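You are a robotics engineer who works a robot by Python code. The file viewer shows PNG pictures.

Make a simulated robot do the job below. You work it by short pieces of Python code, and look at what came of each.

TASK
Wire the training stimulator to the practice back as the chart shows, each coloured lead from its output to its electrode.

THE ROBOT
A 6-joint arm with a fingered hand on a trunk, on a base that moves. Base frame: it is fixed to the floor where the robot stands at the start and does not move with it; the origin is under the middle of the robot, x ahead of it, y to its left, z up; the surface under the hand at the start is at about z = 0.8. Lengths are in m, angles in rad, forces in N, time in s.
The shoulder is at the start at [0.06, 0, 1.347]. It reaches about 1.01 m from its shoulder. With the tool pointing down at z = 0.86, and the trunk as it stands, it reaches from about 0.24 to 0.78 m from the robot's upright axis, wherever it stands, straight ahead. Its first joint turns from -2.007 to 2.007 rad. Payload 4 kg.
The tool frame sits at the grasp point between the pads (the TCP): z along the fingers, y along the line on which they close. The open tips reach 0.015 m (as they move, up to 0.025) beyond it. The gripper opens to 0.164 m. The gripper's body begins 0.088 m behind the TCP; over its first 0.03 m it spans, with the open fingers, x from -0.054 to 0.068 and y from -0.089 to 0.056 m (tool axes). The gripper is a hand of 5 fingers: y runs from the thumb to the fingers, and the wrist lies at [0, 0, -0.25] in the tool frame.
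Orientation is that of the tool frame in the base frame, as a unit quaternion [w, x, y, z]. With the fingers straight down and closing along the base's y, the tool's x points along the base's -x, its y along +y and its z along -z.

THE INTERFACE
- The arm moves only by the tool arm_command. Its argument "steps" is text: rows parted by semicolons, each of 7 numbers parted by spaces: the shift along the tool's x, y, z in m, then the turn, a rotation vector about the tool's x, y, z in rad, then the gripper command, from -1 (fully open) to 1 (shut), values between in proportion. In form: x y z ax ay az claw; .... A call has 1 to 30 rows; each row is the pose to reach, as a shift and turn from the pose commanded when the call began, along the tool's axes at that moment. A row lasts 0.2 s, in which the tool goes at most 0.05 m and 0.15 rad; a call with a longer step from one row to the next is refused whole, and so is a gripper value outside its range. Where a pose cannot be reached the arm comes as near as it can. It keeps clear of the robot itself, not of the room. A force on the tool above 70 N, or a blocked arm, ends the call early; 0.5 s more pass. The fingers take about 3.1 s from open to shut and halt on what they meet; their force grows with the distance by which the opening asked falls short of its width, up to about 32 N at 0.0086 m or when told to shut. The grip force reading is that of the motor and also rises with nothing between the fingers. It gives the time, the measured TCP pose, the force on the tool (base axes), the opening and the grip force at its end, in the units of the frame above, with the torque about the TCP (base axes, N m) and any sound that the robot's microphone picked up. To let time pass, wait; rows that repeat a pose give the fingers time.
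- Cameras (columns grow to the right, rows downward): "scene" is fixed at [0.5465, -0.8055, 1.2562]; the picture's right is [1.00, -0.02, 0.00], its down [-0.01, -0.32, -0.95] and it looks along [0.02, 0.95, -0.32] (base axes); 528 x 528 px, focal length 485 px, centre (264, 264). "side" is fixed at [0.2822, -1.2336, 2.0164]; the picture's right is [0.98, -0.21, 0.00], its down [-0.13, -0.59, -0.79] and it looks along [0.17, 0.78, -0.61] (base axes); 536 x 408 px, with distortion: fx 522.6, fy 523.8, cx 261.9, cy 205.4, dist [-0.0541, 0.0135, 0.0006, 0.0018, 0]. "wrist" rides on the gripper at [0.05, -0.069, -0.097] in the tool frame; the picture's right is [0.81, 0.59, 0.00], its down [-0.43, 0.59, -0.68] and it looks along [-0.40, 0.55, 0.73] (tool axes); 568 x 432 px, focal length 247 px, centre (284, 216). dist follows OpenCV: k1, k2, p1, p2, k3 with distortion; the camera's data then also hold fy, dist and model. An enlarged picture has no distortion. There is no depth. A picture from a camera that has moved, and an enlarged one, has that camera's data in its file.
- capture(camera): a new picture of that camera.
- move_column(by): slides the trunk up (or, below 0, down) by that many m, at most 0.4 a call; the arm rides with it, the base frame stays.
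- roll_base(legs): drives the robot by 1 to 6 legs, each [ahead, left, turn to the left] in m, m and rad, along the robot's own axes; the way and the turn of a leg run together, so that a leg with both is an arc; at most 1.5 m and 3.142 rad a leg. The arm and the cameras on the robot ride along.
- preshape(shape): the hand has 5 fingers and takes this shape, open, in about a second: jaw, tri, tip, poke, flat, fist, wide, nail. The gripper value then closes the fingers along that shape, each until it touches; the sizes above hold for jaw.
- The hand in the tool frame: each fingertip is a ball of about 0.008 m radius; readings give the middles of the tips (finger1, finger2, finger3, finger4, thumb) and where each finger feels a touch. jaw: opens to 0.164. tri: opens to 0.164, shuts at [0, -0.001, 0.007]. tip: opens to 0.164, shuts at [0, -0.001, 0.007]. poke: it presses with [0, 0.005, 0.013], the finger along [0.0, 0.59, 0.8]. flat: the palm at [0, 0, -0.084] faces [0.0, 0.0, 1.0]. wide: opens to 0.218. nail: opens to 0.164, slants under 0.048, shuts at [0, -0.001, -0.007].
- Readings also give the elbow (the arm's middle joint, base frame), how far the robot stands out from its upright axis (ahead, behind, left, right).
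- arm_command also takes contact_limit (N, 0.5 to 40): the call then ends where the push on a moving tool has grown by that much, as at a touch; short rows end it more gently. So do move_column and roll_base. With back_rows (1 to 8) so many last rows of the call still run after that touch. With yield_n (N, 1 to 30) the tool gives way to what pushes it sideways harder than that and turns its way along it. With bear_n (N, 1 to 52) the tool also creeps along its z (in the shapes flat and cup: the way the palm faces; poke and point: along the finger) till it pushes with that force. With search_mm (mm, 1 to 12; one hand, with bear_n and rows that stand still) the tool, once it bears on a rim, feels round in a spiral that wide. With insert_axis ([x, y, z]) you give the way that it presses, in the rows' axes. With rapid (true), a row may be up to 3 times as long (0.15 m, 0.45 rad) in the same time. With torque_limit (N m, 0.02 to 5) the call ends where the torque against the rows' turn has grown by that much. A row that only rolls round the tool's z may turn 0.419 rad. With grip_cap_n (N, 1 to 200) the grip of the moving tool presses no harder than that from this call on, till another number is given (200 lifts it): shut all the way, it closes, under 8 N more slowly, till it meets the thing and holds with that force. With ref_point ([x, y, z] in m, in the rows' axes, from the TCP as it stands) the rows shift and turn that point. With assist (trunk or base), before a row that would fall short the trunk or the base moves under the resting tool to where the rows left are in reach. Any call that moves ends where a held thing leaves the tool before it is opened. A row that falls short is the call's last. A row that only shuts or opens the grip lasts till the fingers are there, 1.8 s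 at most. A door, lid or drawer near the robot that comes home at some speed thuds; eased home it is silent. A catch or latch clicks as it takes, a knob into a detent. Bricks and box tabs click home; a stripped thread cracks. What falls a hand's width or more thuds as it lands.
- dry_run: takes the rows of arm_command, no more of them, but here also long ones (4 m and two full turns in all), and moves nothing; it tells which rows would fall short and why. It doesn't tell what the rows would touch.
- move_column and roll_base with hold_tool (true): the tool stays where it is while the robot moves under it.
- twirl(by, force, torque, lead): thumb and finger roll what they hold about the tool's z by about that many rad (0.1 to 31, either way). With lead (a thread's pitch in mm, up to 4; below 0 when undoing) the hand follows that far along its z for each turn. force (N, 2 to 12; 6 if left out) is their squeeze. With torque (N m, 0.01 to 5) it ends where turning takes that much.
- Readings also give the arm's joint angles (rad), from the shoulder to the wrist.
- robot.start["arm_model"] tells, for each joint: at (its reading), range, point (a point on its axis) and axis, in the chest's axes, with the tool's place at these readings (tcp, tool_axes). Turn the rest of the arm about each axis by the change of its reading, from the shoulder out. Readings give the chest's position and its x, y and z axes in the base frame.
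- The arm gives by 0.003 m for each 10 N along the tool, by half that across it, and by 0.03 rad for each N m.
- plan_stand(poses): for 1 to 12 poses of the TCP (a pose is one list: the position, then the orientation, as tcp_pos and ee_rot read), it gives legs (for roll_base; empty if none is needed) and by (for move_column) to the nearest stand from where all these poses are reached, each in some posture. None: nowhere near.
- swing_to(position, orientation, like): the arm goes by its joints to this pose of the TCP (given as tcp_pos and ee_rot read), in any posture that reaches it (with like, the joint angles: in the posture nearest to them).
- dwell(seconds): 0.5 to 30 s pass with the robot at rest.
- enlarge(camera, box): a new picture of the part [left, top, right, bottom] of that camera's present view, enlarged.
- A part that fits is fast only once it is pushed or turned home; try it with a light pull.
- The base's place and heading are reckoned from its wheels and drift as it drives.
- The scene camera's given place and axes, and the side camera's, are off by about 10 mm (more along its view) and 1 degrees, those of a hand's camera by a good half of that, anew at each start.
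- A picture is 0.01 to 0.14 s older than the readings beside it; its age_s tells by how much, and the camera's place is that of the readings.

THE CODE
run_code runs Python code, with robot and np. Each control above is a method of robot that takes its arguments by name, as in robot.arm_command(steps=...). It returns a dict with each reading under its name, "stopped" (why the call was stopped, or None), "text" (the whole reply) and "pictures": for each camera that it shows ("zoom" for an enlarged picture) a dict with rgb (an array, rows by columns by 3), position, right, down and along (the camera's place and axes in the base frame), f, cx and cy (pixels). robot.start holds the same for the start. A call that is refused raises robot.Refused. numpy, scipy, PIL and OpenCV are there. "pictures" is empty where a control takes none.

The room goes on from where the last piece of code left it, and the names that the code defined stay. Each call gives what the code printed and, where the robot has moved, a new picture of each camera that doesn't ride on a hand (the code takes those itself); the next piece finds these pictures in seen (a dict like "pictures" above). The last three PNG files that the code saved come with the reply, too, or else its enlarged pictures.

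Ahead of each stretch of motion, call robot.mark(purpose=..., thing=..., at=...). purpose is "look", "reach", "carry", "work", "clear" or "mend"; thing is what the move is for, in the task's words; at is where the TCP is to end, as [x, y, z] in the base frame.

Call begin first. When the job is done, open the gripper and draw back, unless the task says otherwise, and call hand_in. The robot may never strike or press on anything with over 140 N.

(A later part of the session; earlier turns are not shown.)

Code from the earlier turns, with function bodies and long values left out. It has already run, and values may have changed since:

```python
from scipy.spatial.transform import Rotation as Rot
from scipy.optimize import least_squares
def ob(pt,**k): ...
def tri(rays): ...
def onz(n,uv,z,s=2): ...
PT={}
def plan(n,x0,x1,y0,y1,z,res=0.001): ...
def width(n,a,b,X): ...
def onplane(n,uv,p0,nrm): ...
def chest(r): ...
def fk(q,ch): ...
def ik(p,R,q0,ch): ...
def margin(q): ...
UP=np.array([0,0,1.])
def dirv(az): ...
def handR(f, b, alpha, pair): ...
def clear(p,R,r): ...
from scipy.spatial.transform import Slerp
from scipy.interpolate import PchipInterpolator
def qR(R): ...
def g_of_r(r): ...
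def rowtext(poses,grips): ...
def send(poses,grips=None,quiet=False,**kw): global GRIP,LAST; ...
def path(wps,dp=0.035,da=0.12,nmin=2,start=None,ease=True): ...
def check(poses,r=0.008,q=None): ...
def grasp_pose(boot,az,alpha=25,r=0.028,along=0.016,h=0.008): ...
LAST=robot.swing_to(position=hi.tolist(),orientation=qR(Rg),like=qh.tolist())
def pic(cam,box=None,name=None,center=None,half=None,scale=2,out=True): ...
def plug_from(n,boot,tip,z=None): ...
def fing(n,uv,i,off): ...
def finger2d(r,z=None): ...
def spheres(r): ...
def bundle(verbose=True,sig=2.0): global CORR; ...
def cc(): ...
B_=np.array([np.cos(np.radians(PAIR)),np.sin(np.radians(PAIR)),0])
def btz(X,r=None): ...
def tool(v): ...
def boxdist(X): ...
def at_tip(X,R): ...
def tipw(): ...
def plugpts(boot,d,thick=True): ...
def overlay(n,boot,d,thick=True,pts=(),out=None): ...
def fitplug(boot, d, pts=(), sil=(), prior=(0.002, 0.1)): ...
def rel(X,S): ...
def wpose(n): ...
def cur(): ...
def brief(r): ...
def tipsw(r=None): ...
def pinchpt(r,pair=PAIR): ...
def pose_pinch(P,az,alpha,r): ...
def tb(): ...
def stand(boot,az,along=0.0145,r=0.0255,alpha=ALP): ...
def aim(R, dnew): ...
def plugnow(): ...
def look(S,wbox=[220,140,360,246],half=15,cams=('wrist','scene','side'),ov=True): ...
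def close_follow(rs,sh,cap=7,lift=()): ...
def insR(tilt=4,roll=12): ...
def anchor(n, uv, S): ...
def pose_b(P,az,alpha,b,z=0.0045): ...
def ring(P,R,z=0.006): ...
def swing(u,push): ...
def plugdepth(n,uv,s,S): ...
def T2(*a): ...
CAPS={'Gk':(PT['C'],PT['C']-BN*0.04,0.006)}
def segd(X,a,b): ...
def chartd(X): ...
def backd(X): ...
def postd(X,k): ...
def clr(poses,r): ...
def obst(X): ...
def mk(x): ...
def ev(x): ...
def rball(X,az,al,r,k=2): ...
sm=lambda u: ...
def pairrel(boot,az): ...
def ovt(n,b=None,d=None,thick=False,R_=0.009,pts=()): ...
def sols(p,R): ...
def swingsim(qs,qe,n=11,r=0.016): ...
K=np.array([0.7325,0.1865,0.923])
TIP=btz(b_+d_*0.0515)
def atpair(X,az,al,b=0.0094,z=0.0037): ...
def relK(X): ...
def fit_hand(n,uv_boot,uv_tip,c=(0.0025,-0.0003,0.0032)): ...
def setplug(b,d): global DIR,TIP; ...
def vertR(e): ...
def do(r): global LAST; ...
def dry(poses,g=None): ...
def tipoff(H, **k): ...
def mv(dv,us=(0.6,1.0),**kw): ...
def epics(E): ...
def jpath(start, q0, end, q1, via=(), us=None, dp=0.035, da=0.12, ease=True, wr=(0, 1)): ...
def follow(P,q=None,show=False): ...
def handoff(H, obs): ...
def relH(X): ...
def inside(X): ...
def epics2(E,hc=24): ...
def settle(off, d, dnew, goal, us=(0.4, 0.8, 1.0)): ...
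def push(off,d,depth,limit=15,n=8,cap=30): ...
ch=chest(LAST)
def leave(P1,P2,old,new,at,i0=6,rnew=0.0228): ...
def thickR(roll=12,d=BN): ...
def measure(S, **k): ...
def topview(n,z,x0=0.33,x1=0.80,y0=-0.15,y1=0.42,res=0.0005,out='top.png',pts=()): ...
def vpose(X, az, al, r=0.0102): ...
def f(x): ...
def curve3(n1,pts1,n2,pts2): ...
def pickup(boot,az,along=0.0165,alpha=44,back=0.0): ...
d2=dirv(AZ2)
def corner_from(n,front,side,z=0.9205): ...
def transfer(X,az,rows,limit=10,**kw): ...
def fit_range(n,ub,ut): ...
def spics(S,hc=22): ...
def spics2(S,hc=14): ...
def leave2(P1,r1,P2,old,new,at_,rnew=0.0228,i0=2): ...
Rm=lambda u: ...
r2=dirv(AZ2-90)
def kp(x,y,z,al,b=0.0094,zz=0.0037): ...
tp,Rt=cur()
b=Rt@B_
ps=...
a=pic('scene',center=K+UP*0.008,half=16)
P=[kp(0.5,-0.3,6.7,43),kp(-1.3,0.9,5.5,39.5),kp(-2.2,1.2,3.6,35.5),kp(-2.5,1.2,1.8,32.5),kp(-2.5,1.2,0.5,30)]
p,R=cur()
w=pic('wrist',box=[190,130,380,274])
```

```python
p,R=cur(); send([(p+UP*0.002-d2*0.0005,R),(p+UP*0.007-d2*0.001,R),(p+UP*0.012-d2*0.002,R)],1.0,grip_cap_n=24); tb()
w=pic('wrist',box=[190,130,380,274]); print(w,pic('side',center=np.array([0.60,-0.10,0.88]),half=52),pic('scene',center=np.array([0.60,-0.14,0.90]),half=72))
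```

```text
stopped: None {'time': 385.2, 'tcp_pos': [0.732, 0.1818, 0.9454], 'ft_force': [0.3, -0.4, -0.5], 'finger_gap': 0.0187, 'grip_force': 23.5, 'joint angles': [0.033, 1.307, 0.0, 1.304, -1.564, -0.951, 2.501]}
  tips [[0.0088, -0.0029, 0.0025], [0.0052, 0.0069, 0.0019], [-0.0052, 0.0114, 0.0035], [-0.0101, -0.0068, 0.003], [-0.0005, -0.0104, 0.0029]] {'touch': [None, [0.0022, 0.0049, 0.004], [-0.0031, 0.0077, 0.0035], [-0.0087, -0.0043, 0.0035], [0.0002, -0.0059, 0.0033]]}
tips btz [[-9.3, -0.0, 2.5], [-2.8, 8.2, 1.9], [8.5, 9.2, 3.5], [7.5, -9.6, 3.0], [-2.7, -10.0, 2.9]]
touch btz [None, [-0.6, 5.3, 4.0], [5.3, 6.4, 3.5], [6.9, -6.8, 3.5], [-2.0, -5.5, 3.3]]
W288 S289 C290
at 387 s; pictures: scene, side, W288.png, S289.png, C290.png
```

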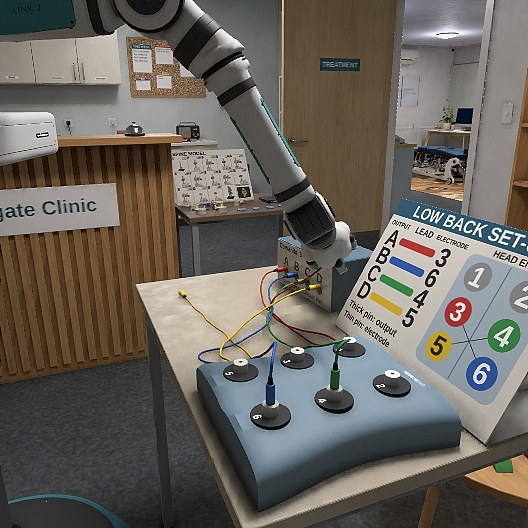

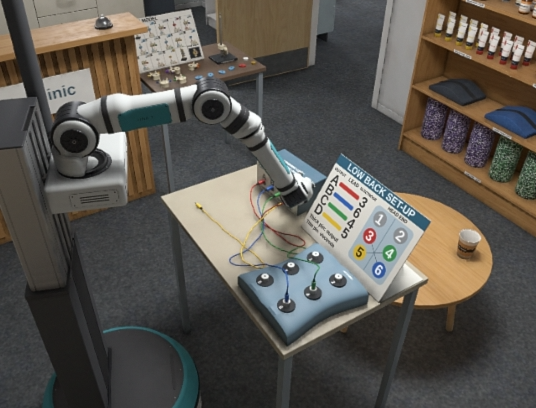

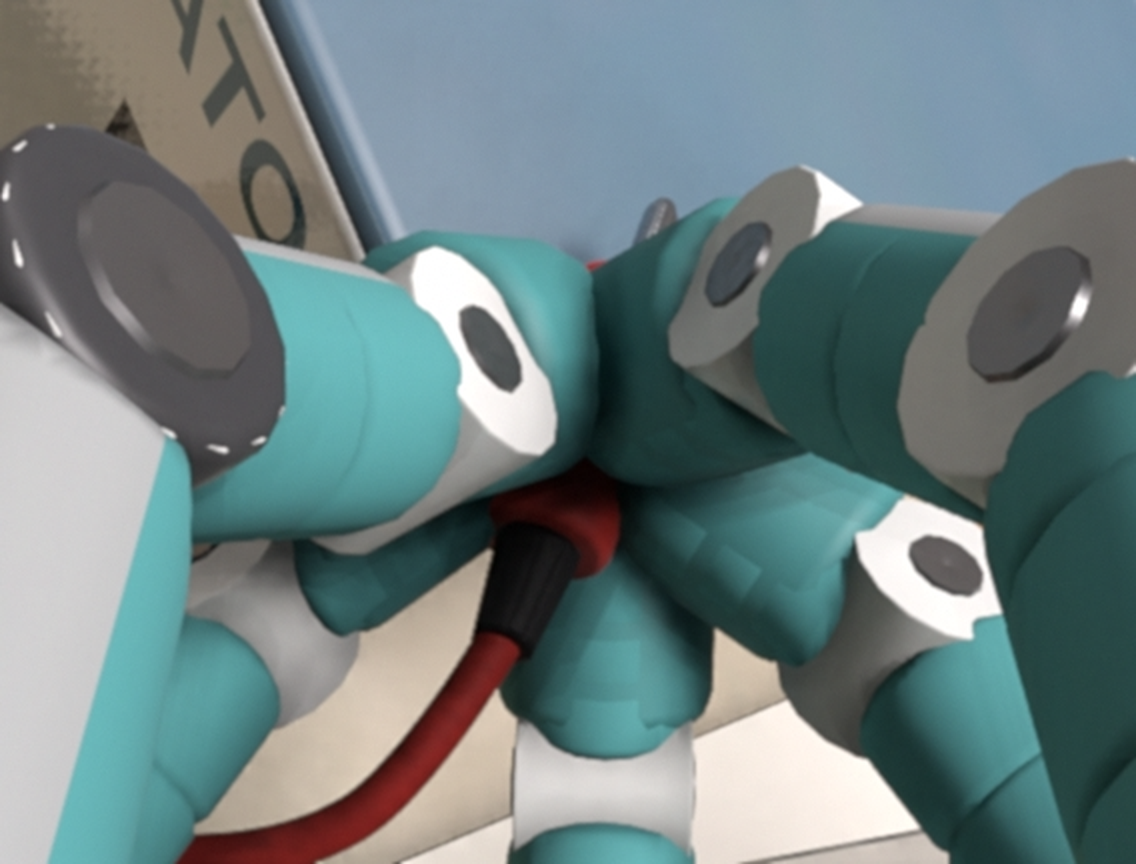

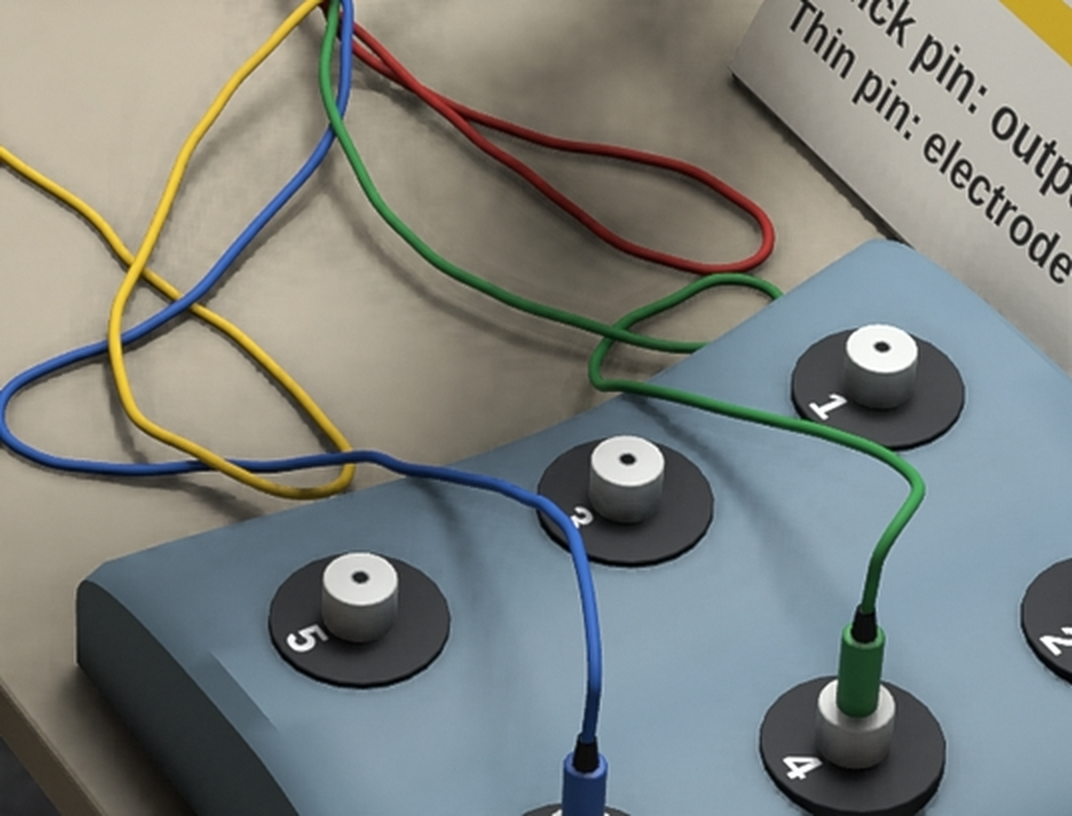

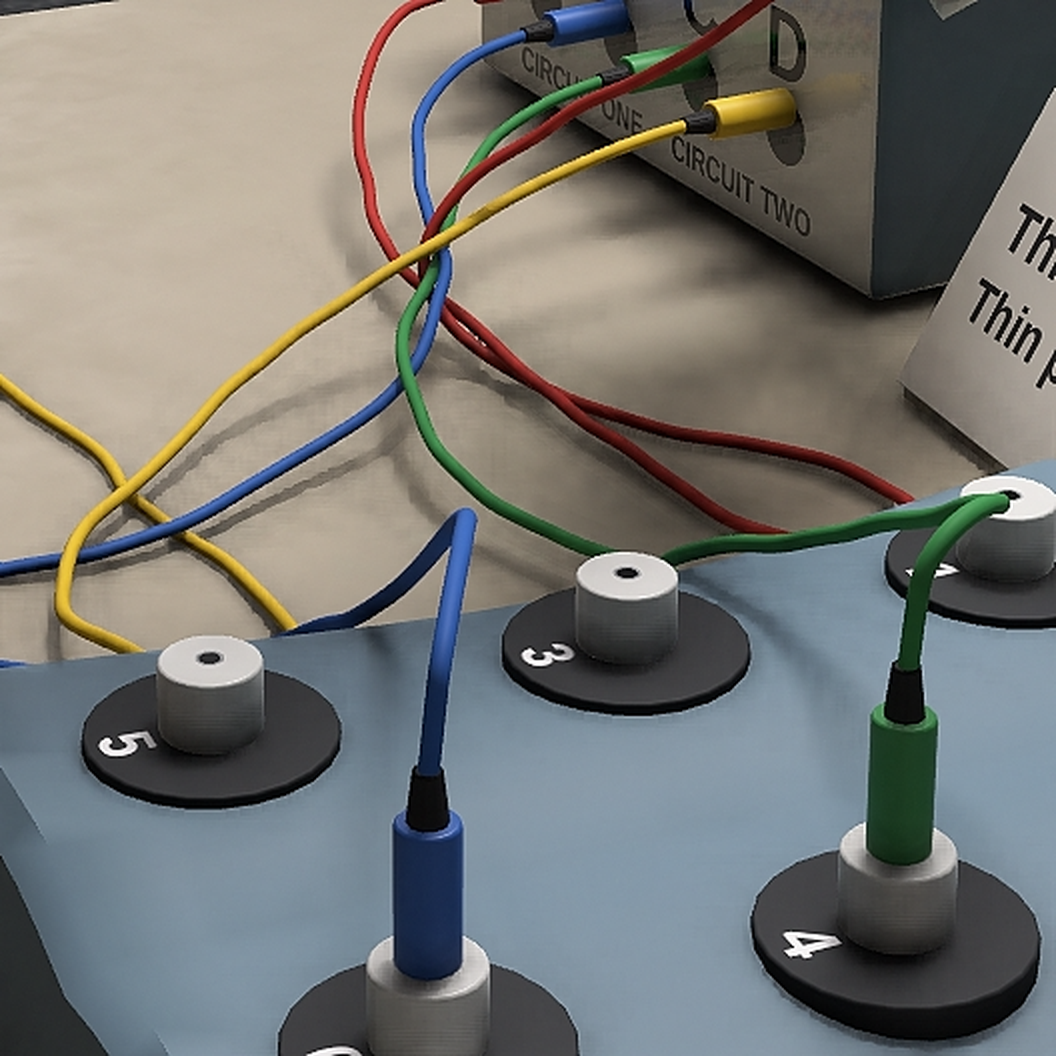

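```python
b,d=fit_hand('W288',(503,643),(665,203),c=(0.0015,-0.0006,0.003)); setplug(b,d)
def curve3b(n1,pts1,n2,pts2,zmax=1.0):
    return curve3(n1,pts1,n2,pts2)
Ba=curve3('S289',[(587,740),(595,680),(585,580),(570,520),(530,497),(450,475),(370,457)],'C290',[(428,770),(437,670),(452,570),(467,515),(440,550),(385,595),(335,622),(290,632)]); print(Ba.round(3))
Ga=curve3('S289',[(866,610),(880,555),(918,490),(880,452),(800,425),(700,402),(610,385)],'C290',[(907,665),(915,600),(935,540),(985,503),(1003,500),(940,513),(850,527),(750,543),(665,555)]); print(Ga.round(3))
```

```text
res [-0. -0.  0. -0.] boot [ 0.0084 -0.0018 -0.0132] tip [-0.0117  0.0018  0.0341] grip at 0.0177
TIP [-0.0117  0.0018  0.0341] DIR [-0.389  0.071  0.919] alpha 22.9
[[ 0.557 -0.324  0.981]
 [ 0.575 -0.269  0.942]
 [ 0.58  -0.236  0.947]
 [ 0.585 -0.202  0.936]
 [ 0.584 -0.162  0.907]
 [ 0.585 -0.064  0.822]
 [ 0.557 -0.07   0.84 ]]
[[ 0.642 -0.29   0.977]
 [ 0.664 -0.239  0.943]
 [ 0.682 -0.217  0.944]
 [ 0.684 -0.178  0.922]
 [ 0.694 -0.078  0.836]
 [ 0.653 -0.102  0.876]
 [ 0.635 -0.066  0.853]]
at 390 s; pictures: none, as the robot has not moved
```

```python
for k in [k for k in CAPS if k[0]=='g' or k=='rc']: del CAPS[k]
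BA=np.array([(0.573,-0.271,0.925),(0.575,-0.266,0.944),(0.58,-0.236,0.947),(0.585,-0.202,0.936),(0.584,-0.162,0.907),(0.57,-0.11,0.87),(0.557,-0.07,0.84)])
GA=np.array([(0.662,-0.2385,0.925),(0.664,-0.237,0.944),(0.682,-0.217,0.944),(0.684,-0.178,0.922),(0.67,-0.14,0.895),(0.653,-0.102,0.876),(0.635,-0.066,0.853)])
for nm,G_ in (('ba',BA),('ga',GA)):
    for i in range(len(G_)-1): CAPS[nm+str(i)]=(G_[i],G_[i+1],0.002)
E3=PT['e3']; E3h=E3+[-0.001,-0.002,-0.001]
for e in (0,20,35,50,65,80):
    q=at_tip(E3h-UP*0.013,vertR(e)); print(e,[x.round(2) for x in sols(*q)]); clr([q],0.011); clr([(q[0]+UP*0.004,q[1])],0.026)
```

```text
0 [array([ 0.24,  0.98,  0.  ,  1.86, -0.24, -0.11, -1.27]), array([0.24, 0.98, 0.  , 1.86, 2.91, 0.11, 1.87])]
{'back': (np.float64(26.1), 0), 'e3': (np.float64(3.4), 0), 'ba2': (np.float64(22.5), 0), 'ba3': (np.float64(11.0), 0), 'ba4': (np.float64(10.4), 0), 'ga4': (np.float64(26.9), 0)}
{'back': (np.float64(26.0), 0), 'e3': (np.float64(10.5), 0), 'ba2': (np.float64(7.6), 0), 'ba3': (np.float64(2.4), 0), 'ba4': (np.float64(1.6), 0), 'ba5': (np.float64(28.5), 0), 'ga3': (np.float64(25.8), 0), 'ga4': (np.float64(25.3), 0)}
20 [array([ 0.31,  0.99,  0.  ,  1.82, -1.37, -0.19, -0.53]), array([0.31, 0.99, 0.  , 1.82, 1.78, 0.19, 2.61])]
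{'back': (np.float64(26.1), 0), 'e3': (np.float64(3.5), 0), 'ba2': (np.float64(20.1), 0), 'ba3': (np.float64(6.4), 0), 'ba4': (np.float64(3.2), 0), 'ga3': (np.float64(29.4), 0), 'ga4': (np.float64(27.6), 0)}
{'back': (np.float64(26.0), 0), 'e3': (np.float64(10.9), 0), 'e5': (np.float64(28.4), 0), 'ba2': (np.float64(12.0), 0), 'ba3': (np.float64(5.0), 0), 'ba4': (np.float64(-6.7), 0), 'ga3': (np.float64(22.9), 0), 'ga4': (np.float64(23.2), 0)}
35 [array([ 0.35,  1.01,  0.  ,  1.77, -1.79, -0.29, -0.39]), array([0.35, 1.01, 0.  , 1.77, 1.35, 0.29, 2.75])]
{'back': (np.float64(26.1), 0), 'e3': (np.float64(3.5), 0), 'ba0': (np.float64(26.5), 0), 'ba1': (np.float64(15.7), 0), 'ba2': (np.float64(15.7), 0), 'ba3': (np.float64(0.0), 0), 'ba4': (np.float64(-0.3), 0), 'ga3': (np.float64(29.1), 0), 'ga4': (np.float64(26.8), 0)}
{'back': (np.float64(26.0), 0), 'e3': (np.float64(11.2), 0), 'ba0': (np.float64(29.3), 0), 'ba1': (np.float64(19.0), 0), 'ba2': (np.float64(19.0), 0), 'ba3': (np.float64(-6.0), 0), 'ba4': (np.float64(-8.1), 0), 'ga3': (np.float64(23.1), 0), 'ga4': (np.float64(22.4), 0)}
50 [array([ 0.38,  1.04,  0.  ,  1.69, -2.08, -0.41, -0.37]), array([0.38, 1.04, 0.  , 1.69, 1.06, 0.41, 2.77])]
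{'back': (np.float64(26.1), 0), 'e3': (np.float64(3.5), 0), 'ba0': (np.float64(17.5), 0), 'ba1': (np.float64(10.4), 0), 'ba2': (np.float64(11.2), 0), 'ba3': (np.float64(-3.3), 0), 'ba4': (np.float64(1.4), 0), 'ga3': (np.float64(29.8), 0), 'ga4': (np.float64(26.7), 0)}
{'back': (np.float64(26.0), 0), 'e3': (np.float64(11.3), 0), 'ba0': (np.float64(20.9), 0), 'ba1': (np.float64(14.3), 0), 'ba2': (np.float64(7.2), 0), 'ba3': (np.float64(-9.1), 0), 'ba4': (np.float64(-1.5), 0), 'ga3': (np.float64(25.2), 0), 'ga4': (np.float64(23.2), 0)}
65 [array([ 0.4 ,  1.07,  0.  ,  1.6 , -2.29, -0.54, -0.42]), array([0.4 , 1.07, 0.  , 1.6 , 0.85, 0.54, 2.72])]
{'back': (np.float64(26.1), 0), 'e3': (np.float64(3.5), 0), 'ba1': (np.float64(25.6), 0), 'ba2': (np.float64(2.5), 0), 'ba3': (np.float64(-0.5), 0), 'ba4': (np.float64(9.1), 0), 'ga3': (np.float64(28.8), 0), 'ga4': (np.float64(27.2), 0)}
{'back': (np.float64(26.0), 0), 'e3': (np.float64(11.4), 0), 'ba1': (np.float64(23.5), 0), 'ba2': (np.float64(-6.3), 0), 'ba3': (np.float64(-6.3), 0), 'ba4': (np.float64(7.9), 0), 'ga2': (np.float64(21.3), 0), 'ga3': (np.float64(18.6), 0), 'ga4': (np.float64(22.7), 0)}
80 [array([ 0.4 ,  1.12,  0.  ,  1.5 , -2.46, -0.67, -0.5 ]), array([0.4 , 1.12, 0.  , 1.5 , 0.68, 0.67, 2.64])]
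{'back': (np.float64(26.1), 0), 'e3': (np.float64(3.5), 0), 'Gn': (np.float64(29.7), 0), 'ba1': (np.float64(26.2), 0), 'ba2': (np.float64(10.5), 0), 'ba3': (np.float64(8.3), 0), 'ba4': (np.float64(7.6), 0), 'ga0': (np.float64(16.8), 0), 'ga1': (np.float64(16.8), 0), 'ga2': (np.float64(26.6), 0), 'ga3': (np.float64(23.5), 0), 'ga4': (np.float64(24.9), 0)}
{'back': (np.float64(26.0), 0), 'e3': (np.float64(11.3), 0), 'ba1': (np.float64(24.8), 0), 'ba2': (np.float64(7.8), 0), 'ba3': (np.float64(7.9), 0), 'ba4': (np.float64(2.1), 0), 'ga0': (np.float64(20.3), 0), 'ga1': (np.float64(20.3), 0), 'ga2': (np.float64(14.6), 0), 'ga3': (np.float64(10.8), 0), 'ga4': (np.float64(16.1), 0)}
at 390 s; pictures: none, as the robot has not moved
```

```python
hv=at_tip(E3h+UP*0.014,vertR(47)); q1=sols(*hv)[1]; print(q1.round(2))
q0=np.array(LAST['joint angles']); st0=cur()
P=jpath(st0,q0,hv,q1,via=[np.array([0.705,0.135,0.975]),np.array([0.655,0.02,0.985]),np.array([0.622,-0.10,0.965])],dp=0.03,da=0.12,wr=(0.0,0.97))
follow(P,show=True); clr(P,0.011)
print([(p+R@tool(TIP)).round(3).tolist() for p,R in P[-6:]]); print([round(boxdist(np.array([p+R@tool(TIP)]))[0]*1e3) for p,R in P[:8]]); print([round(chartd(np.array([p+R@tool(TIP)]))[0]*1e3) for p,R in P[:14]])
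dry(P)
```

```text
[0.38 0.97 0.   1.75 1.05 0.4  2.84]
[0.73  0.178 0.949] [ 0.03  1.29  0.    1.34 -1.53 -0.93  2.51]
[0.726 0.171 0.954] [ 0.03  1.24  0.    1.42 -1.46 -0.9   2.51]
[0.72  0.162 0.961] [ 0.03  1.19  0.    1.51 -1.37 -0.85  2.53]
[0.715 0.153 0.968] [ 0.02  1.13  0.    1.6  -1.28 -0.8   2.54]
[0.709 0.143 0.973] [ 0.02  1.08  0.    1.67 -1.18 -0.75  2.55]
[0.704 0.133 0.975] [ 0.01  1.04  0.    1.74 -1.09 -0.7   2.56]
[0.698 0.122 0.977] [ 0.    1.01  0.    1.79 -0.99 -0.65  2.58]
[0.693 0.11  0.979] [-0.01  0.97  0.    1.84 -0.89 -0.6   2.59]
[0.687 0.099 0.98 ] [-0.02  0.94  0.    1.88 -0.79 -0.55  2.6 ]
[0.682 0.086 0.982] [-0.02  0.91  0.    1.91 -0.69 -0.5   2.61]
[0.676 0.074 0.983] [-0.03  0.89  0.    1.94 -0.59 -0.45  2.63]
[0.671 0.062 0.984] [-0.03  0.86  0.    1.96 -0.49 -0.4   2.64]
[0.666 0.049 0.984] [-0.03  0.85  0.    1.97 -0.4  -0.35  2.65]
[0.661 0.037 0.985] [-0.03  0.83  0.    1.98 -0.3  -0.3   2.67]
[0.657 0.025 0.985] [-0.03  0.82  0.    1.98 -0.21 -0.25  2.68]
[0.653 0.014 0.985] [-0.02  0.81  0.    1.98 -0.11 -0.2   2.69]
[0.649 0.002 0.984] [-0.01  0.8   0.    1.97 -0.02 -0.15  2.7 ]
[ 0.645 -0.009  0.984] [ 0.01  0.8   0.    1.96  0.06 -0.11  2.71]
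[ 0.642 -0.02   0.983] [ 0.02  0.8   0.    1.95  0.15 -0.07  2.73]
[ 0.638 -0.032  0.981] [ 0.05  0.8   0.    1.94  0.23 -0.02  2.74]
[ 0.635 -0.042  0.979] [0.07 0.8  0.   1.93 0.31 0.02 2.74]
[ 0.632 -0.053  0.978] [0.09 0.81 0.   1.91 0.39 0.06 2.76]
[ 0.629 -0.063  0.975] [0.12 0.81 0.   1.9  0.47 0.1  2.77]
[ 0.627 -0.072  0.973] [0.15 0.82 0.   1.88 0.55 0.14 2.78]
[ 0.625 -0.082  0.971] [0.18 0.83 0.   1.87 0.62 0.18 2.79]
[ 0.623 -0.091  0.968] [0.21 0.84 0.   1.85 0.7  0.22 2.8 ]
[ 0.622 -0.099  0.965] [0.25 0.85 0.   1.84 0.77 0.26 2.81]
[ 0.621 -0.107  0.961] [0.28 0.87 0.   1.82 0.85 0.3  2.82]
[ 0.62  -0.114  0.956] [0.31 0.89 0.   1.8  0.92 0.33 2.83]
[ 0.62  -0.122  0.948] [0.34 0.92 0.   1.78 1.   0.37 2.84]
[ 0.619 -0.127  0.941] [0.36 0.94 0.   1.77 1.05 0.4  2.84]
[ 0.619 -0.134  0.934] [0.38 0.97 0.   1.75 1.05 0.4  2.84]
rows 32 margin 0.16 step 0.10 [0.38 0.97 0.   1.75 1.05 0.4  2.84]
{'box': (np.float64(8.1), 0), 'ba2': (np.float64(22.9), 31), 'ba3': (np.float64(17.9), 31), 'ba4': (np.float64(21.1), 31)}
[[0.627, -0.106, 0.93], [0.625, -0.112, 0.926], [0.623, -0.117, 0.92], [0.622, -0.122, 0.912], [0.622, -0.126, 0.906], [0.621, -0.133, 0.898]]
[18, 23, 29, 36, 44, 53, 63, 75]
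[77, 74, 72, 71, 72, 74, 79, 87, 95, 104, 112, 121, 130, 138]
Traceback (most recent call last):
  File "code233", line 6, in <module>
    dry(P)
    ~~~^^^
  File "code110", line 2, in dry
    r=robot.dry_run(steps=rowtext(poses,[GRIP if g is None else g]*len(poses))); print(r['text'][:900]); return r
Refused: the rows must be a list of 1 to 30 entries
at 390 s; pictures: none, as the robot has not moved
```

```python
hv=at_tip(E3h+UP*0.014,vertR(60)); q1=sols(*hv)[1]; print(q1.round(2))
P=jpath(st0,q0,hv,q1,via=[np.array([0.705,0.135,0.975]),np.array([0.655,0.02,0.985]),np.array([0.622,-0.10,0.965])],dp=0.03,da=0.125,wr=(0.0,0.97))
follow(P); clr(P,0.011); r=dry(P)
if 'every row is in reach' in r['text']:
    robot.mark(purpose='carry',thing='red lead, thin plug to electrode 3',at=P[-1][0].round(3).tolist())
    send(P,1.0); tb(); epics2(E3)
```

```text
[0.39 1.   0.   1.67 0.87 0.51 2.79]
rows 29 margin 0.21 step 0.12 [0.39 1.   0.   1.67 0.87 0.51 2.79]
{'box': (np.float64(8.7), 0), 'ba2': (np.float64(17.3), 28), 'ba3': (np.float64(16.1), 28), 'ba4': (np.float64(23.3), 28)}
would fall short: row 18, 28, 29 (row 18: joint 6 at its end (1 is at the shoulder); short by 0.013 m and 0.122 rad; another posture of the arm reaches the last pose; with assist the robot looks for a place from which the rows are in reach)
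fingertips at the last pose, as now bent (base frame): [[0.615, -0.14, 0.927], [0.611, -0.131, 0.929], [0.615, -0.121, 0.932], [0.631, -0.133, 0.933], [0.626, -0.14, 0.929]]
at 393 s; pictures: scene, side
```

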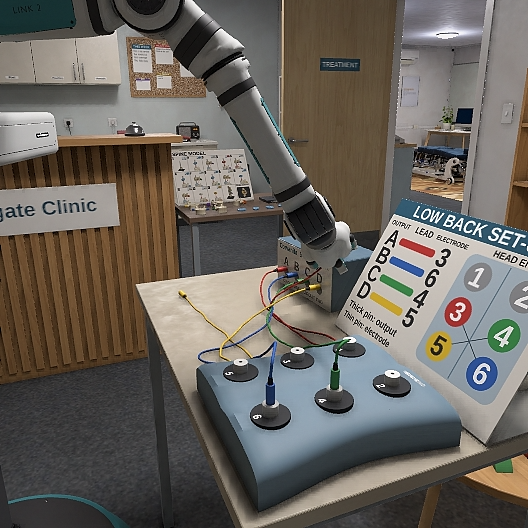

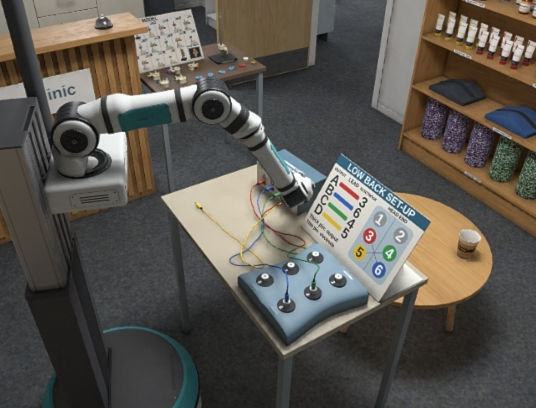

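```python
def jpath2(start,q0,end,q1,via,uw,qw,dp=0.03,da=0.125,off=0.0):
    Pp=np.array([start[0],*via,end[0]]); us=np.r_[0,np.cumsum(np.linalg.norm(np.diff(Pp,axis=0),axis=1))]; us/=us[-1]
    sp=PchipInterpolator(us,Pp); sq=PchipInterpolator([0,*uw,1],np.array([q0[4:],*qw,q1[4:]])); U=np.linspace(0,1,161); q=q0.copy(); Rs=[]
    for u in U:
        q=q.copy(); q[4:]=sq(u)
        def f(x): qq=q.copy(); qq[[0,1,3]]=x; return fk(qq,ch)[0]-sp(u)
        q[[0,1,3]]=least_squares(f,q[[0,1,3]],method='lm').x; Rs.append(fk(q,ch)[1])
    Rs=Rot.from_matrix(Rs); Ps=sp(U)
    d=np.maximum(np.linalg.norm(np.diff(Ps,axis=0),axis=1)/dp,(Rs[1:]*Rs[:-1].inv()).magnitude()/da)+1e-6; s=np.r_[0,np.cumsum(d)]
    n=int(np.ceil(s[-1]+1.7)); v=np.ones(n); v[0]=.45+off;v[1]=.8;v[-1]=.35;v[-2]=.7
    uu=np.minimum(np.interp(np.cumsum(v)/v.sum()*s[-1],s,U),1); sl=Slerp(U,Rs)
    return [(sp(u),sl(u).as_matrix()) for u in uu]
via=[np.array([0.705,0.135,0.975]),np.array([0.655,0.02,0.985]),np.array([0.622,-0.10,0.965])]
hv=at_tip(E3h+UP*0.014,vertR(62)); q1=sols(*hv)[1]
P=jpath2(st0,q0,hv,q1,via,[0.45,0.68],[(-0.1,-0.40,2.15),(0.65,0.12,2.15)])
follow(P,show=True); clr(P,0.011); r=dry(P[:30])
```

```text
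[0.729 0.176 0.95 ] [ 0.03  1.29  0.    1.35 -1.5  -0.94  2.48]
[0.723 0.167 0.958] [ 0.04  1.24  0.    1.46 -1.39 -0.92  2.43]
[0.716 0.155 0.967] [ 0.03  1.17  0.    1.58 -1.24 -0.88  2.38]
[0.709 0.142 0.973] [ 0.03  1.11  0.    1.69 -1.09 -0.83  2.33]
[0.702 0.129 0.976] [ 0.01  1.06  0.    1.78 -0.94 -0.78  2.28]
[0.695 0.115 0.978] [-0.    1.01  0.    1.85 -0.8  -0.72  2.24]
[0.688 0.1   0.98 ] [-0.02  0.96  0.    1.91 -0.65 -0.66  2.21]
[0.681 0.086 0.982] [-0.04  0.93  0.    1.95 -0.51 -0.6   2.18]
[0.675 0.072 0.983] [-0.05  0.89  0.    1.98 -0.37 -0.53  2.17]
[0.669 0.058 0.984] [-0.06  0.87  0.    1.99 -0.24 -0.47  2.15]
[0.664 0.045 0.984] [-0.06  0.85  0.    2.   -0.12 -0.41  2.15]
[0.66  0.034 0.985] [-0.06  0.83  0.    2.    0.   -0.35  2.15]
[0.656 0.024 0.985] [-0.06  0.82  0.    1.99  0.11 -0.28  2.15]
[0.653 0.015 0.985] [-0.05  0.81  0.    1.98  0.22 -0.22  2.15]
[0.65  0.006 0.985] [-0.04  0.8   0.    1.96  0.32 -0.15  2.15]
[ 0.647 -0.003  0.984] [-0.02  0.8   0.    1.94  0.42 -0.08  2.15]
[ 0.644 -0.013  0.983] [ 0.01  0.8   0.    1.93  0.51 -0.01  2.15]
[ 0.64  -0.024  0.982] [0.05 0.8  0.   1.91 0.59 0.06 2.15]
[ 0.636 -0.04   0.98 ] [0.1  0.81 0.   1.89 0.66 0.13 2.15]
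[ 0.631 -0.055  0.977] [0.15 0.82 0.   1.86 0.7  0.21 2.17]
[ 0.628 -0.068  0.974] [0.19 0.83 0.   1.84 0.74 0.27 2.22]
[ 0.625 -0.08   0.971] [0.23 0.85 0.   1.82 0.77 0.32 2.27]
[ 0.623 -0.091  0.968] [0.26 0.86 0.   1.8  0.79 0.36 2.34]
[ 0.622 -0.1    0.965] [0.29 0.88 0.   1.78 0.81 0.4  2.41]
[ 0.621 -0.109  0.96 ] [0.32 0.9  0.   1.75 0.83 0.44 2.49]
[ 0.62  -0.118  0.953] [0.35 0.93 0.   1.73 0.84 0.47 2.58]
[ 0.62  -0.126  0.944] [0.37 0.97 0.   1.69 0.85 0.5  2.67]
[ 0.619 -0.132  0.937] [0.39 0.99 0.   1.67 0.85 0.52 2.74]
[ 0.619 -0.134  0.934] [0.4  1.   0.   1.66 0.85 0.53 2.78]
rows 29 margin 0.22 step 0.15 [0.4  1.   0.   1.66 0.85 0.53 2.78]
{'box': (np.float64(9.8), 0), 'ba2': (np.float64(16.9), 28), 'ba3': (np.float64(16.0), 28), 'ba4': (np.float64(23.8), 28)}
would fall short: row 29 (row 29: joint 6 at its end (1 is at the shoulder); short by 0.002 m and 0.332 rad; another posture of the arm reaches the last pose; with assist the robot looks for a place from which the rows are in reach)
fingertips at the last pose, as now bent (base frame): [[0.616, -0.14, 0.927], [0.611, -0.131, 0.929], [0.615, -0.122, 0.932], [0.631, -0.132, 0.933], [0.626, -0.14, 0.929]]
at 396 s; pictures: scene, side
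```

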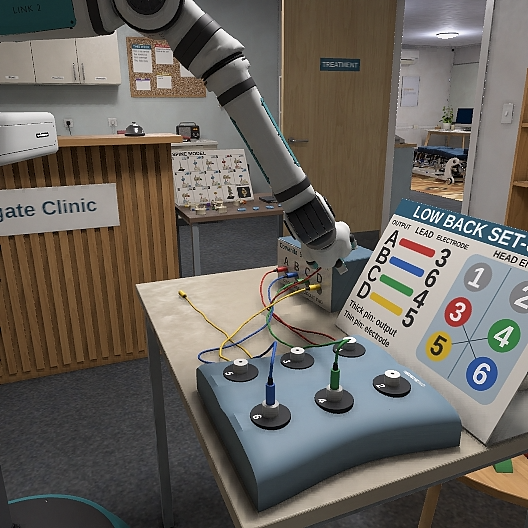

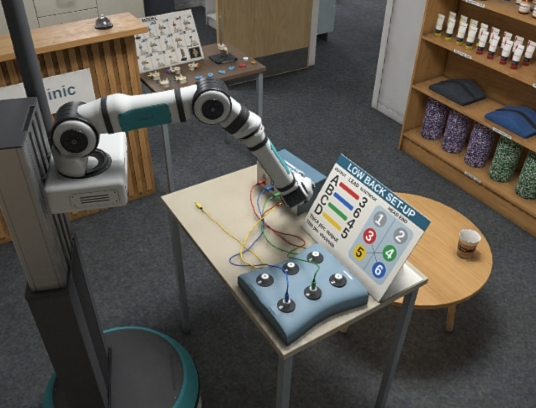

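```python
import inspect
pic('scene',name='s_all'); pic('side',name='d_all')
```

```text
at 400 s; pictures: s_all.png, d_all.png
```

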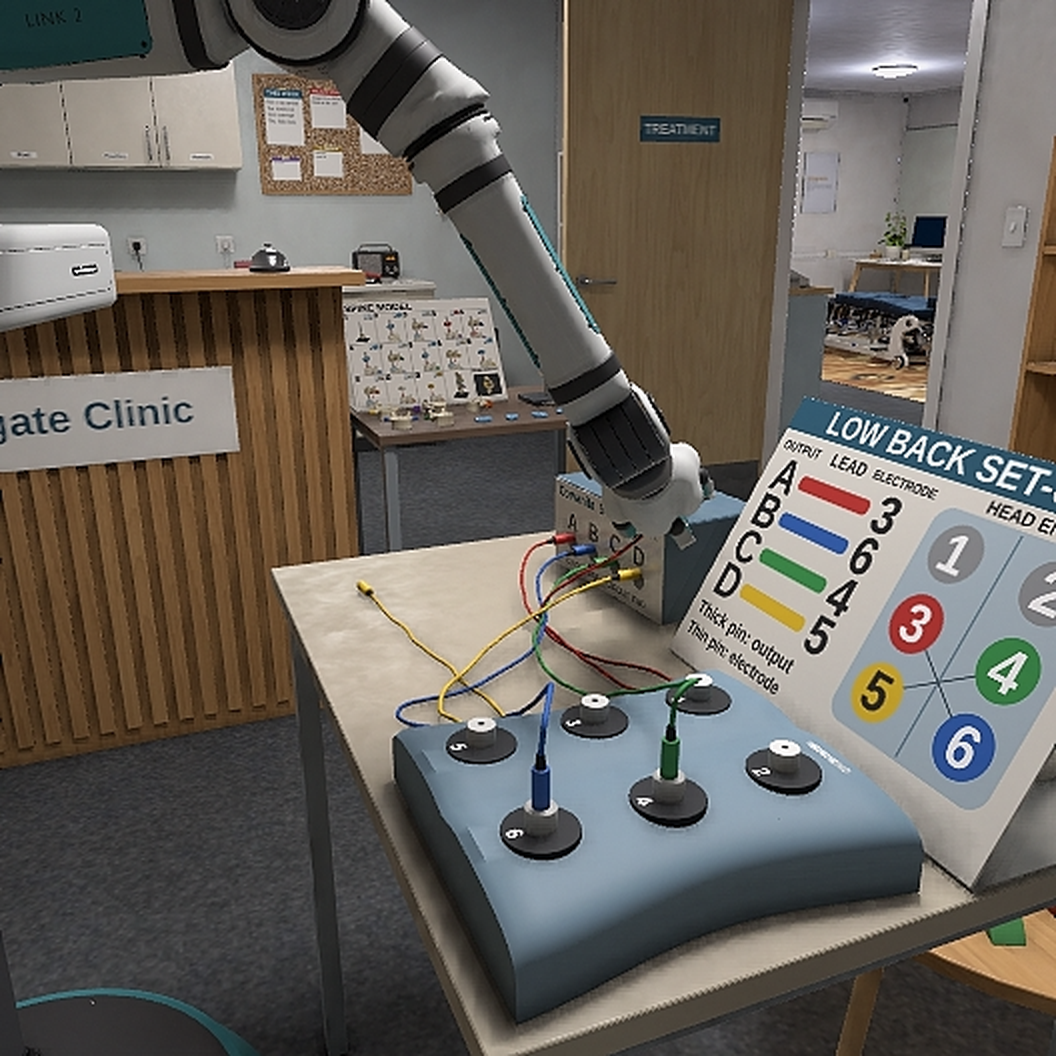

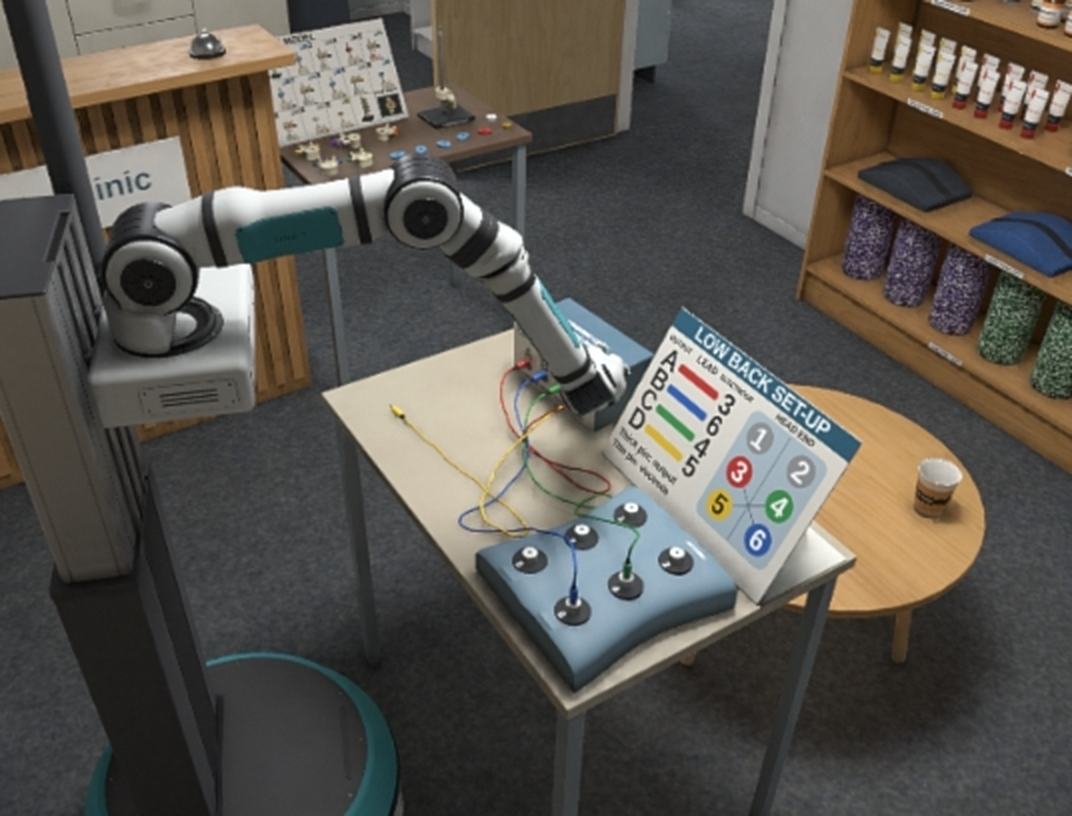

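```python
for e in [10,30,50,62,70,80,90,100,110,120]:
    hv=at_tip(E3h+UP*0.014,vertR(e)); ins=at_tip(E3h-UP*0.012,vertR(e))
    s1=sols(*hv); s2=sols(*ins)
    print('e',e,[np.round(s,2).tolist() for s in s1]); print('   ins',[np.round(s,2).tolist() for s in s2])
    clr([hv,ins],0.012)
print(robot.start['arm_model'])
```

```text
e 10 [[0.27, 0.92, 0.0, 1.88, -1.14, -0.12, -0.56], [0.27, 0.92, 0.0, 1.88, 2.01, 0.12, 2.58]]
   ins [[0.27, 0.98, 0.0, 1.85, -0.92, -0.13, -0.78], [0.27, 0.98, 0.0, 1.85, 2.22, 0.13, 2.36]]
{'back': (np.float64(26.7), 1), 'e3': (np.float64(4.1), 1), 'ba2': (np.float64(19.2), 1), 'ba3': (np.float64(12.1), 1), 'ba4': (np.float64(6.5), 1), 'ga3': (np.float64(29.8), 1), 'ga4': (np.float64(27.9), 1)}
e 30 [[0.34, 0.94, 0.0, 1.83, -1.79, -0.26, -0.29], [0.34, 0.94, 0.0, 1.83, 1.35, 0.26, 2.85]]
   ins [[0.34, 1.0, 0.0, 1.79, -1.68, -0.25, -0.41], [0.34, 1.0, 0.0, 1.79, 1.47, 0.25, 2.73]]
{'back': (np.float64(26.7), 1), 'e3': (np.float64(4.2), 1), 'ba1': (np.float64(22.7), 1), 'ba2': (np.float64(22.7), 1), 'ba3': (np.float64(1.0), 1), 'ba4': (np.float64(0.0), 1), 'ga3': (np.float64(28.7), 1), 'ga4': (np.float64(26.8), 1)}
e 50 [[0.38, 0.97, 0.0, 1.73, -2.14, -0.42, -0.31], [0.38, 0.97, 0.0, 1.73, 1.0, 0.42, 2.83]]
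   ins [[0.38, 1.04, 0.0, 1.7, -2.08, -0.41, -0.37], [0.38, 1.04, 0.0, 1.7, 1.06, 0.41, 2.77]]
{'back': (np.float64(26.7), 1), 'e3': (np.float64(4.2), 1), 'ba0': (np.float64(18.4), 1), 'ba1': (np.float64(11.4), 1), 'ba2': (np.float64(10.9), 1), 'ba3': (np.float64(-3.5), 1), 'ba4': (np.float64(0.9), 1), 'ga3': (np.float64(29.5), 1), 'ga4': (np.float64(26.5), 1)}
e 62 [[0.4, 1.0, 0.0, 1.66, -2.29, -0.53, -0.36], [0.4, 1.0, 0.0, 1.66, 0.85, 0.53, 2.78]]
   ins [[0.4, 1.06, 0.0, 1.62, -2.26, -0.51, -0.4], [0.4, 1.06, 0.0, 1.62, 0.89, 0.51, 2.74]]
{'back': (np.float64(26.7), 1), 'e3': (np.float64(4.2), 1), 'ba1': (np.float64(25.2), 1), 'ba2': (np.float64(2.6), 1), 'ba3': (np.float64(-2.8), 1), 'ba4': (np.float64(7.2), 1), 'ga3': (np.float64(29.2), 1), 'ga4': (np.float64(26.9), 1)}
e 70 [[0.4, 1.02, 0.0, 1.61, -2.38, -0.6, -0.41], [0.4, 1.02, 0.0, 1.61, 0.76, 0.6, 2.73]]
   ins [[0.4, 1.09, 0.0, 1.57, -2.35, -0.58, -0.44], [0.4, 1.09, 0.0, 1.57, 0.79, 0.58, 2.7]]
{'back': (np.float64(26.7), 1), 'e3': (np.float64(4.2), 1), 'ba1': (np.float64(24.6), 1), 'ba2': (np.float64(3.1), 1), 'ba3': (np.float64(2.3), 1), 'ba4': (np.float64(10.9), 1), 'ga3': (np.float64(26.4), 1), 'ga4': (np.float64(26.9), 1)}
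e 80 [[0.4, 1.05, 0.0, 1.54, -2.48, -0.69, -0.47], [0.4, 1.05, 0.0, 1.54, 0.66, 0.69, 2.67]]
   ins [[0.4, 1.11, 0.0, 1.5, -2.46, -0.67, -0.5], [0.4, 1.11, 0.0, 1.5, 0.68, 0.67, 2.64]]
{'back': (np.float64(26.7), 1), 'e3': (np.float64(4.2), 1), 'ba1': (np.float64(26.8), 1), 'ba2': (np.float64(10.3), 1), 'ba3': (np.float64(8.4), 1), 'ba4': (np.float64(7.6), 1), 'ga0': (np.float64(17.7), 1), 'ga1': (np.float64(17.7), 1), 'ga2': (np.float64(25.9), 1), 'ga3': (np.float64(22.8), 1), 'ga4': (np.float64(24.3), 1)}
e 90 [[0.4, 1.09, 0.0, 1.46, -2.57, -0.78, -0.55], [0.4, 1.09, 0.0, 1.46, 0.58, 0.78, 2.59]]
   ins [[0.4, 1.15, 0.0, 1.42, -2.55, -0.76, -0.57], [0.4, 1.15, 0.0, 1.42, 0.59, 0.76, 2.57]]
{'back': (np.float64(26.7), 1), 'e3': (np.float64(4.2), 1), 'Gn': (np.float64(28.7), 1), 'ba2': (np.float64(20.5), 1), 'ba3': (np.float64(5.1), 1), 'ba4': (np.float64(5.1), 1), 'ga0': (np.float64(13.3), 1), 'ga1': (np.float64(13.3), 1), 'ga2': (np.float64(23.4), 1), 'ga3': (np.float64(20.0), 1), 'ga4': (np.float64(21.6), 1)}
e 100 [[0.39, 1.12, 0.0, 1.39, -2.64, -0.86, -0.63], [0.39, 1.12, 0.0, 1.39, 0.5, 0.86, 2.51]]
   ins [[0.39, 1.18, 0.0, 1.35, -2.64, -0.84, -0.65], [0.39, 1.18, 0.0, 1.35, 0.51, 0.84, 2.49]]
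{'back': (np.float64(26.7), 1), 'e3': (np.float64(4.2), 1), 'ba2': (np.float64(16.1), 1), 'ba3': (np.float64(4.2), 1), 'ba4': (np.float64(4.4), 1), 'ga0': (np.float64(20.1), 1), 'ga1': (np.float64(15.7), 1), 'ga2': (np.float64(16.6), 1), 'ga3': (np.float64(18.5), 1), 'ga4': (np.float64(19.6), 1)}
e 110 [[0.37, 1.15, 0.0, 1.31, -2.72, -0.94, -0.72], [0.38, 1.15, 0.0, 1.31, 0.42, 0.94, 2.42]]
   ins [[0.37, 1.21, 0.0, 1.27, -2.71, -0.92, -0.73], [0.38, 1.21, 0.0, 1.27, 0.43, 0.92, 2.41]]
{'back': (np.float64(26.7), 1), 'e3': (np.float64(4.2), 1), 'ba2': (np.float64(11.9), 1), 'ba3': (np.float64(4.4), 1), 'ba4': (np.float64(6.6), 1), 'ga0': (np.float64(28.7), 1), 'ga1': (np.float64(19.2), 1), 'ga2': (np.float64(19.2), 1), 'ga3': (np.float64(18.4), 1), 'ga4': (np.float64(18.7), 1)}
e 120 [[0.36, 1.18, 0.0, 1.24, -2.79, -1.02, -0.82], [0.36, 1.18, 0.0, 1.24, 0.36, 1.02, 2.32]]
   ins [[0.36, 1.24, 0.0, 1.2, -2.78, -1.0, -0.82], [0.36, 1.24, 0.0, 1.2, 0.36, 1.0, 2.32]]
{'back': (np.float64(26.7), 1), 'e3': (np.float64(4.1), 1), 'ba2': (np.float64(12.8), 1), 'ba3': (np.float64(6.9), 1), 'ba4': (np.float64(10.9), 1), 'ga0': (np.float64(28.1), 1), 'ga1': (np.float64(22.6), 1), 'ga2': (np.float64(21.2), 1), 'ga3': (np.float64(19.4), 1), 'ga4': (np.float64(18.6), 1)}
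{'at': [-0.89291, 0.51295, 0.0, 1.68686, 0.00105, 0.94073, -0.67858], 'range': [[-1.95477, 1.95477], [-0.31416, 2.70526], [0.0, 0.0], [0.03491, 2.56563], [-2.86234, 2.86234], [-1.41372, 1.41372], [-3.00197, 3.00197]], 'point': [[0.0588, -0.003, -0.0996], [0.0587, -0.0033, 0.0004], [0.0912, 0.0369, 0.0927], [0.1883, 0.1573, 0.2891], [0.2684, 0.2567, 0.2449], [0.4079, 0.4302, 0.0837], [0.408, 0.4305, 0.0137]], 'axis': [[0.0009, 0.0024, -1.0], [-0.7789, 0.6272, 0.0008], [0.0, 0.0, 0.0], [-0.7789, 0.6272, 0.0008], [0.5078, 0.6313, -0.5862], [-0.7785, 0.6277, 0.0017], [0.001, 0.0038, -1.0]], 'slides': [False, False, False, False, False, False, False], 'tcp': [0.4082, 0.4312, -0.1663], 'tool_axes': [[-1.0, -0.0001, -0.001], [-0.0001, 1.0, 0.0038], [0.001, 0.0038, -1.0]]}
at 400 s; pictures: none, as the robot has not moved
```

```python
st0=cur(); q0=np.array(LAST['joint angles'])
hv=at_tip(E3h+UP*0.014,vertR(110)); q1=sols(*hv)[1]; print(q1)
for uw,qw in [([0.45,0.68],[(-0.1,-0.40,2.15),(0.65,0.12,2.15)]),([0.42,0.62],[(-0.2,-0.38,2.2),(0.35,0.12,2.2)])]:
    P=jpath2(st0,q0,hv,q1,via,uw,qw)
    print(len(P)); follow(P,show=True); clr(P,0.012)
    if len(P)<=30: dry(P)
```

```text
[0.37500736 1.1514208  0.         1.31388597 0.42442619 0.94240379
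 2.41941085]
26
[0.729 0.176 0.95 ] [ 0.03  1.29  0.    1.35 -1.5  -0.94  2.48]
[0.723 0.167 0.957] [ 0.04  1.24  0.    1.45 -1.39 -0.92  2.43]
[0.716 0.156 0.966] [ 0.04  1.17  0.    1.57 -1.25 -0.88  2.38]
[0.71  0.144 0.973] [ 0.03  1.11  0.    1.68 -1.11 -0.84  2.33]
[0.703 0.131 0.976] [ 0.02  1.06  0.    1.76 -0.96 -0.79  2.29]
[0.696 0.117 0.978] [ 0.    1.02  0.    1.84 -0.82 -0.73  2.25]
[0.689 0.103 0.98 ] [-0.01  0.97  0.    1.89 -0.68 -0.67  2.22]
[0.683 0.089 0.981] [-0.03  0.93  0.    1.94 -0.54 -0.61  2.19]
[0.677 0.075 0.983] [-0.05  0.9   0.    1.97 -0.41 -0.55  2.17]
[0.671 0.062 0.984] [-0.06  0.88  0.    1.99 -0.28 -0.49  2.16]
[0.666 0.049 0.984] [-0.06  0.85  0.    2.   -0.16 -0.43  2.15]
[0.661 0.038 0.985] [-0.06  0.84  0.    2.   -0.04 -0.37  2.15]
[0.658 0.028 0.985] [-0.06  0.83  0.    2.    0.07 -0.32  2.15]
[0.655 0.019 0.985] [-0.06  0.82  0.    1.99  0.18 -0.26  2.15]
[0.652 0.011 0.985] [-0.05  0.81  0.    1.98  0.29 -0.21  2.15]
[0.649 0.003 0.985] [-0.04  0.8   0.    1.96  0.39 -0.15  2.15]
[ 0.646 -0.006  0.984] [-0.01  0.8   0.    1.95  0.48 -0.09  2.15]
[ 0.642 -0.016  0.983] [ 0.01  0.8   0.    1.93  0.56 -0.02  2.15]
[ 0.638 -0.028  0.982] [0.06 0.8  0.   1.91 0.63 0.06 2.15]
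[ 0.632 -0.047  0.979] [0.12 0.81 0.   1.87 0.65 0.19 2.15]
[ 0.627 -0.066  0.975] [0.19 0.84 0.   1.81 0.65 0.32 2.17]
[ 0.624 -0.083  0.97 ] [0.25 0.88 0.   1.74 0.63 0.45 2.21]
[ 0.622 -0.101  0.965] [0.31 0.94 0.   1.65 0.6  0.6  2.26]
[ 0.622 -0.119  0.952] [0.36 1.03 0.   1.5  0.54 0.77 2.34]
[ 0.621 -0.13   0.94 ] [0.37 1.11 0.   1.38 0.46 0.89 2.39]
[ 0.621 -0.135  0.934] [0.38 1.15 0.   1.31 0.42 0.94 2.42]
rows 26 margin 0.47 step 0.17 [0.38 1.15 0.   1.31 0.42 0.94 2.42]
{'box': (np.float64(9.3), 0), 'ba2': (np.float64(25.1), 25), 'ba3': (np.float64(22.4), 25), 'ba4': (np.float64(24.8), 25)}
every row is in reach
fingertips at the last pose, as now bent (base frame): [[0.624, -0.141, 0.927], [0.614, -0.138, 0.929], [0.609, -0.129, 0.932], [0.628, -0.124, 0.933], [0.63, -0.132, 0.929]]
24
[0.729 0.177 0.949] [ 0.03  1.29  0.    1.35 -1.5  -0.94  2.48]
[0.724 0.169 0.956] [ 0.03  1.24  0.    1.45 -1.39 -0.92  2.44]
[0.718 0.158 0.965] [ 0.03  1.18  0.    1.56 -1.25 -0.88  2.4 ]
[0.711 0.146 0.972] [ 0.02  1.12  0.    1.67 -1.11 -0.83  2.36]
[0.704 0.133 0.975] [ 0.01  1.06  0.    1.76 -0.96 -0.78  2.32]
[0.697 0.12  0.978] [-0.01  1.01  0.    1.83 -0.82 -0.72  2.28]
[0.691 0.106 0.979] [-0.02  0.97  0.    1.89 -0.68 -0.65  2.25]
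[0.684 0.091 0.981] [-0.04  0.93  0.    1.93 -0.54 -0.58  2.23]
[0.677 0.077 0.983] [-0.05  0.89  0.    1.96 -0.41 -0.5   2.21]
[0.671 0.063 0.984] [-0.06  0.87  0.    1.98 -0.28 -0.43  2.2 ]
[0.666 0.05  0.984] [-0.07  0.85  0.    1.98 -0.17 -0.36  2.2 ]
[0.662 0.039 0.985] [-0.06  0.83  0.    1.98 -0.06 -0.29  2.2 ]
[0.658 0.028 0.985] [-0.06  0.82  0.    1.96  0.05 -0.21  2.2 ]
[0.654 0.018 0.985] [-0.05  0.81  0.    1.95  0.15 -0.13  2.2 ]
[0.651 0.008 0.985] [-0.02  0.8   0.    1.92  0.24 -0.05  2.2 ]
[ 0.646 -0.005  0.984] [0.01 0.8  0.   1.9  0.32 0.05 2.2 ]
[ 0.64  -0.024  0.982] [0.06 0.81 0.   1.85 0.36 0.18 2.2 ]
[ 0.633 -0.044  0.979] [0.12 0.83 0.   1.8  0.38 0.31 2.21]
[ 0.628 -0.064  0.975] [0.18 0.86 0.   1.74 0.39 0.43 2.24]
[ 0.624 -0.083  0.97 ] [0.23 0.91 0.   1.66 0.41 0.56 2.27]
[ 0.622 -0.101  0.965] [0.28 0.96 0.   1.57 0.42 0.68 2.31]
[ 0.622 -0.118  0.953] [0.33 1.04 0.   1.46 0.42 0.81 2.36]
[ 0.621 -0.129  0.94 ] [0.36 1.11 0.   1.37 0.42 0.9  2.4 ]
[ 0.621 -0.135  0.934] [0.38 1.15 0.   1.31 0.42 0.94 2.42]
rows 24 margin 0.47 step 0.14 [0.38 1.15 0.   1.31 0.42 0.94 2.42]
{'box': (np.float64(8.7), 0), 'ba2': (np.float64(25.1), 23), 'ba3': (np.float64(22.4), 23), 'ba4': (np.float64(24.8), 23)}
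would fall short: row 16, 17, 18, 19, 20, 21, 22, 23, 24 (row 16: the arm can't take that pose from this posture; short by 0.009 m and 0.087 rad; another posture of the arm reaches the last pose; with assist the robot looks for a place from which the rows are in reach)
fingertips at the last pose, as now bent (base frame): [[0.624, -0.141, 0.927], [0.614, -0.138, 0.929], [0.609, -0.129, 0.932], [0.628, -0.124, 0.933], [0.63, -0.132, 0.929]]
at 405 s; pictures: scene, side
```

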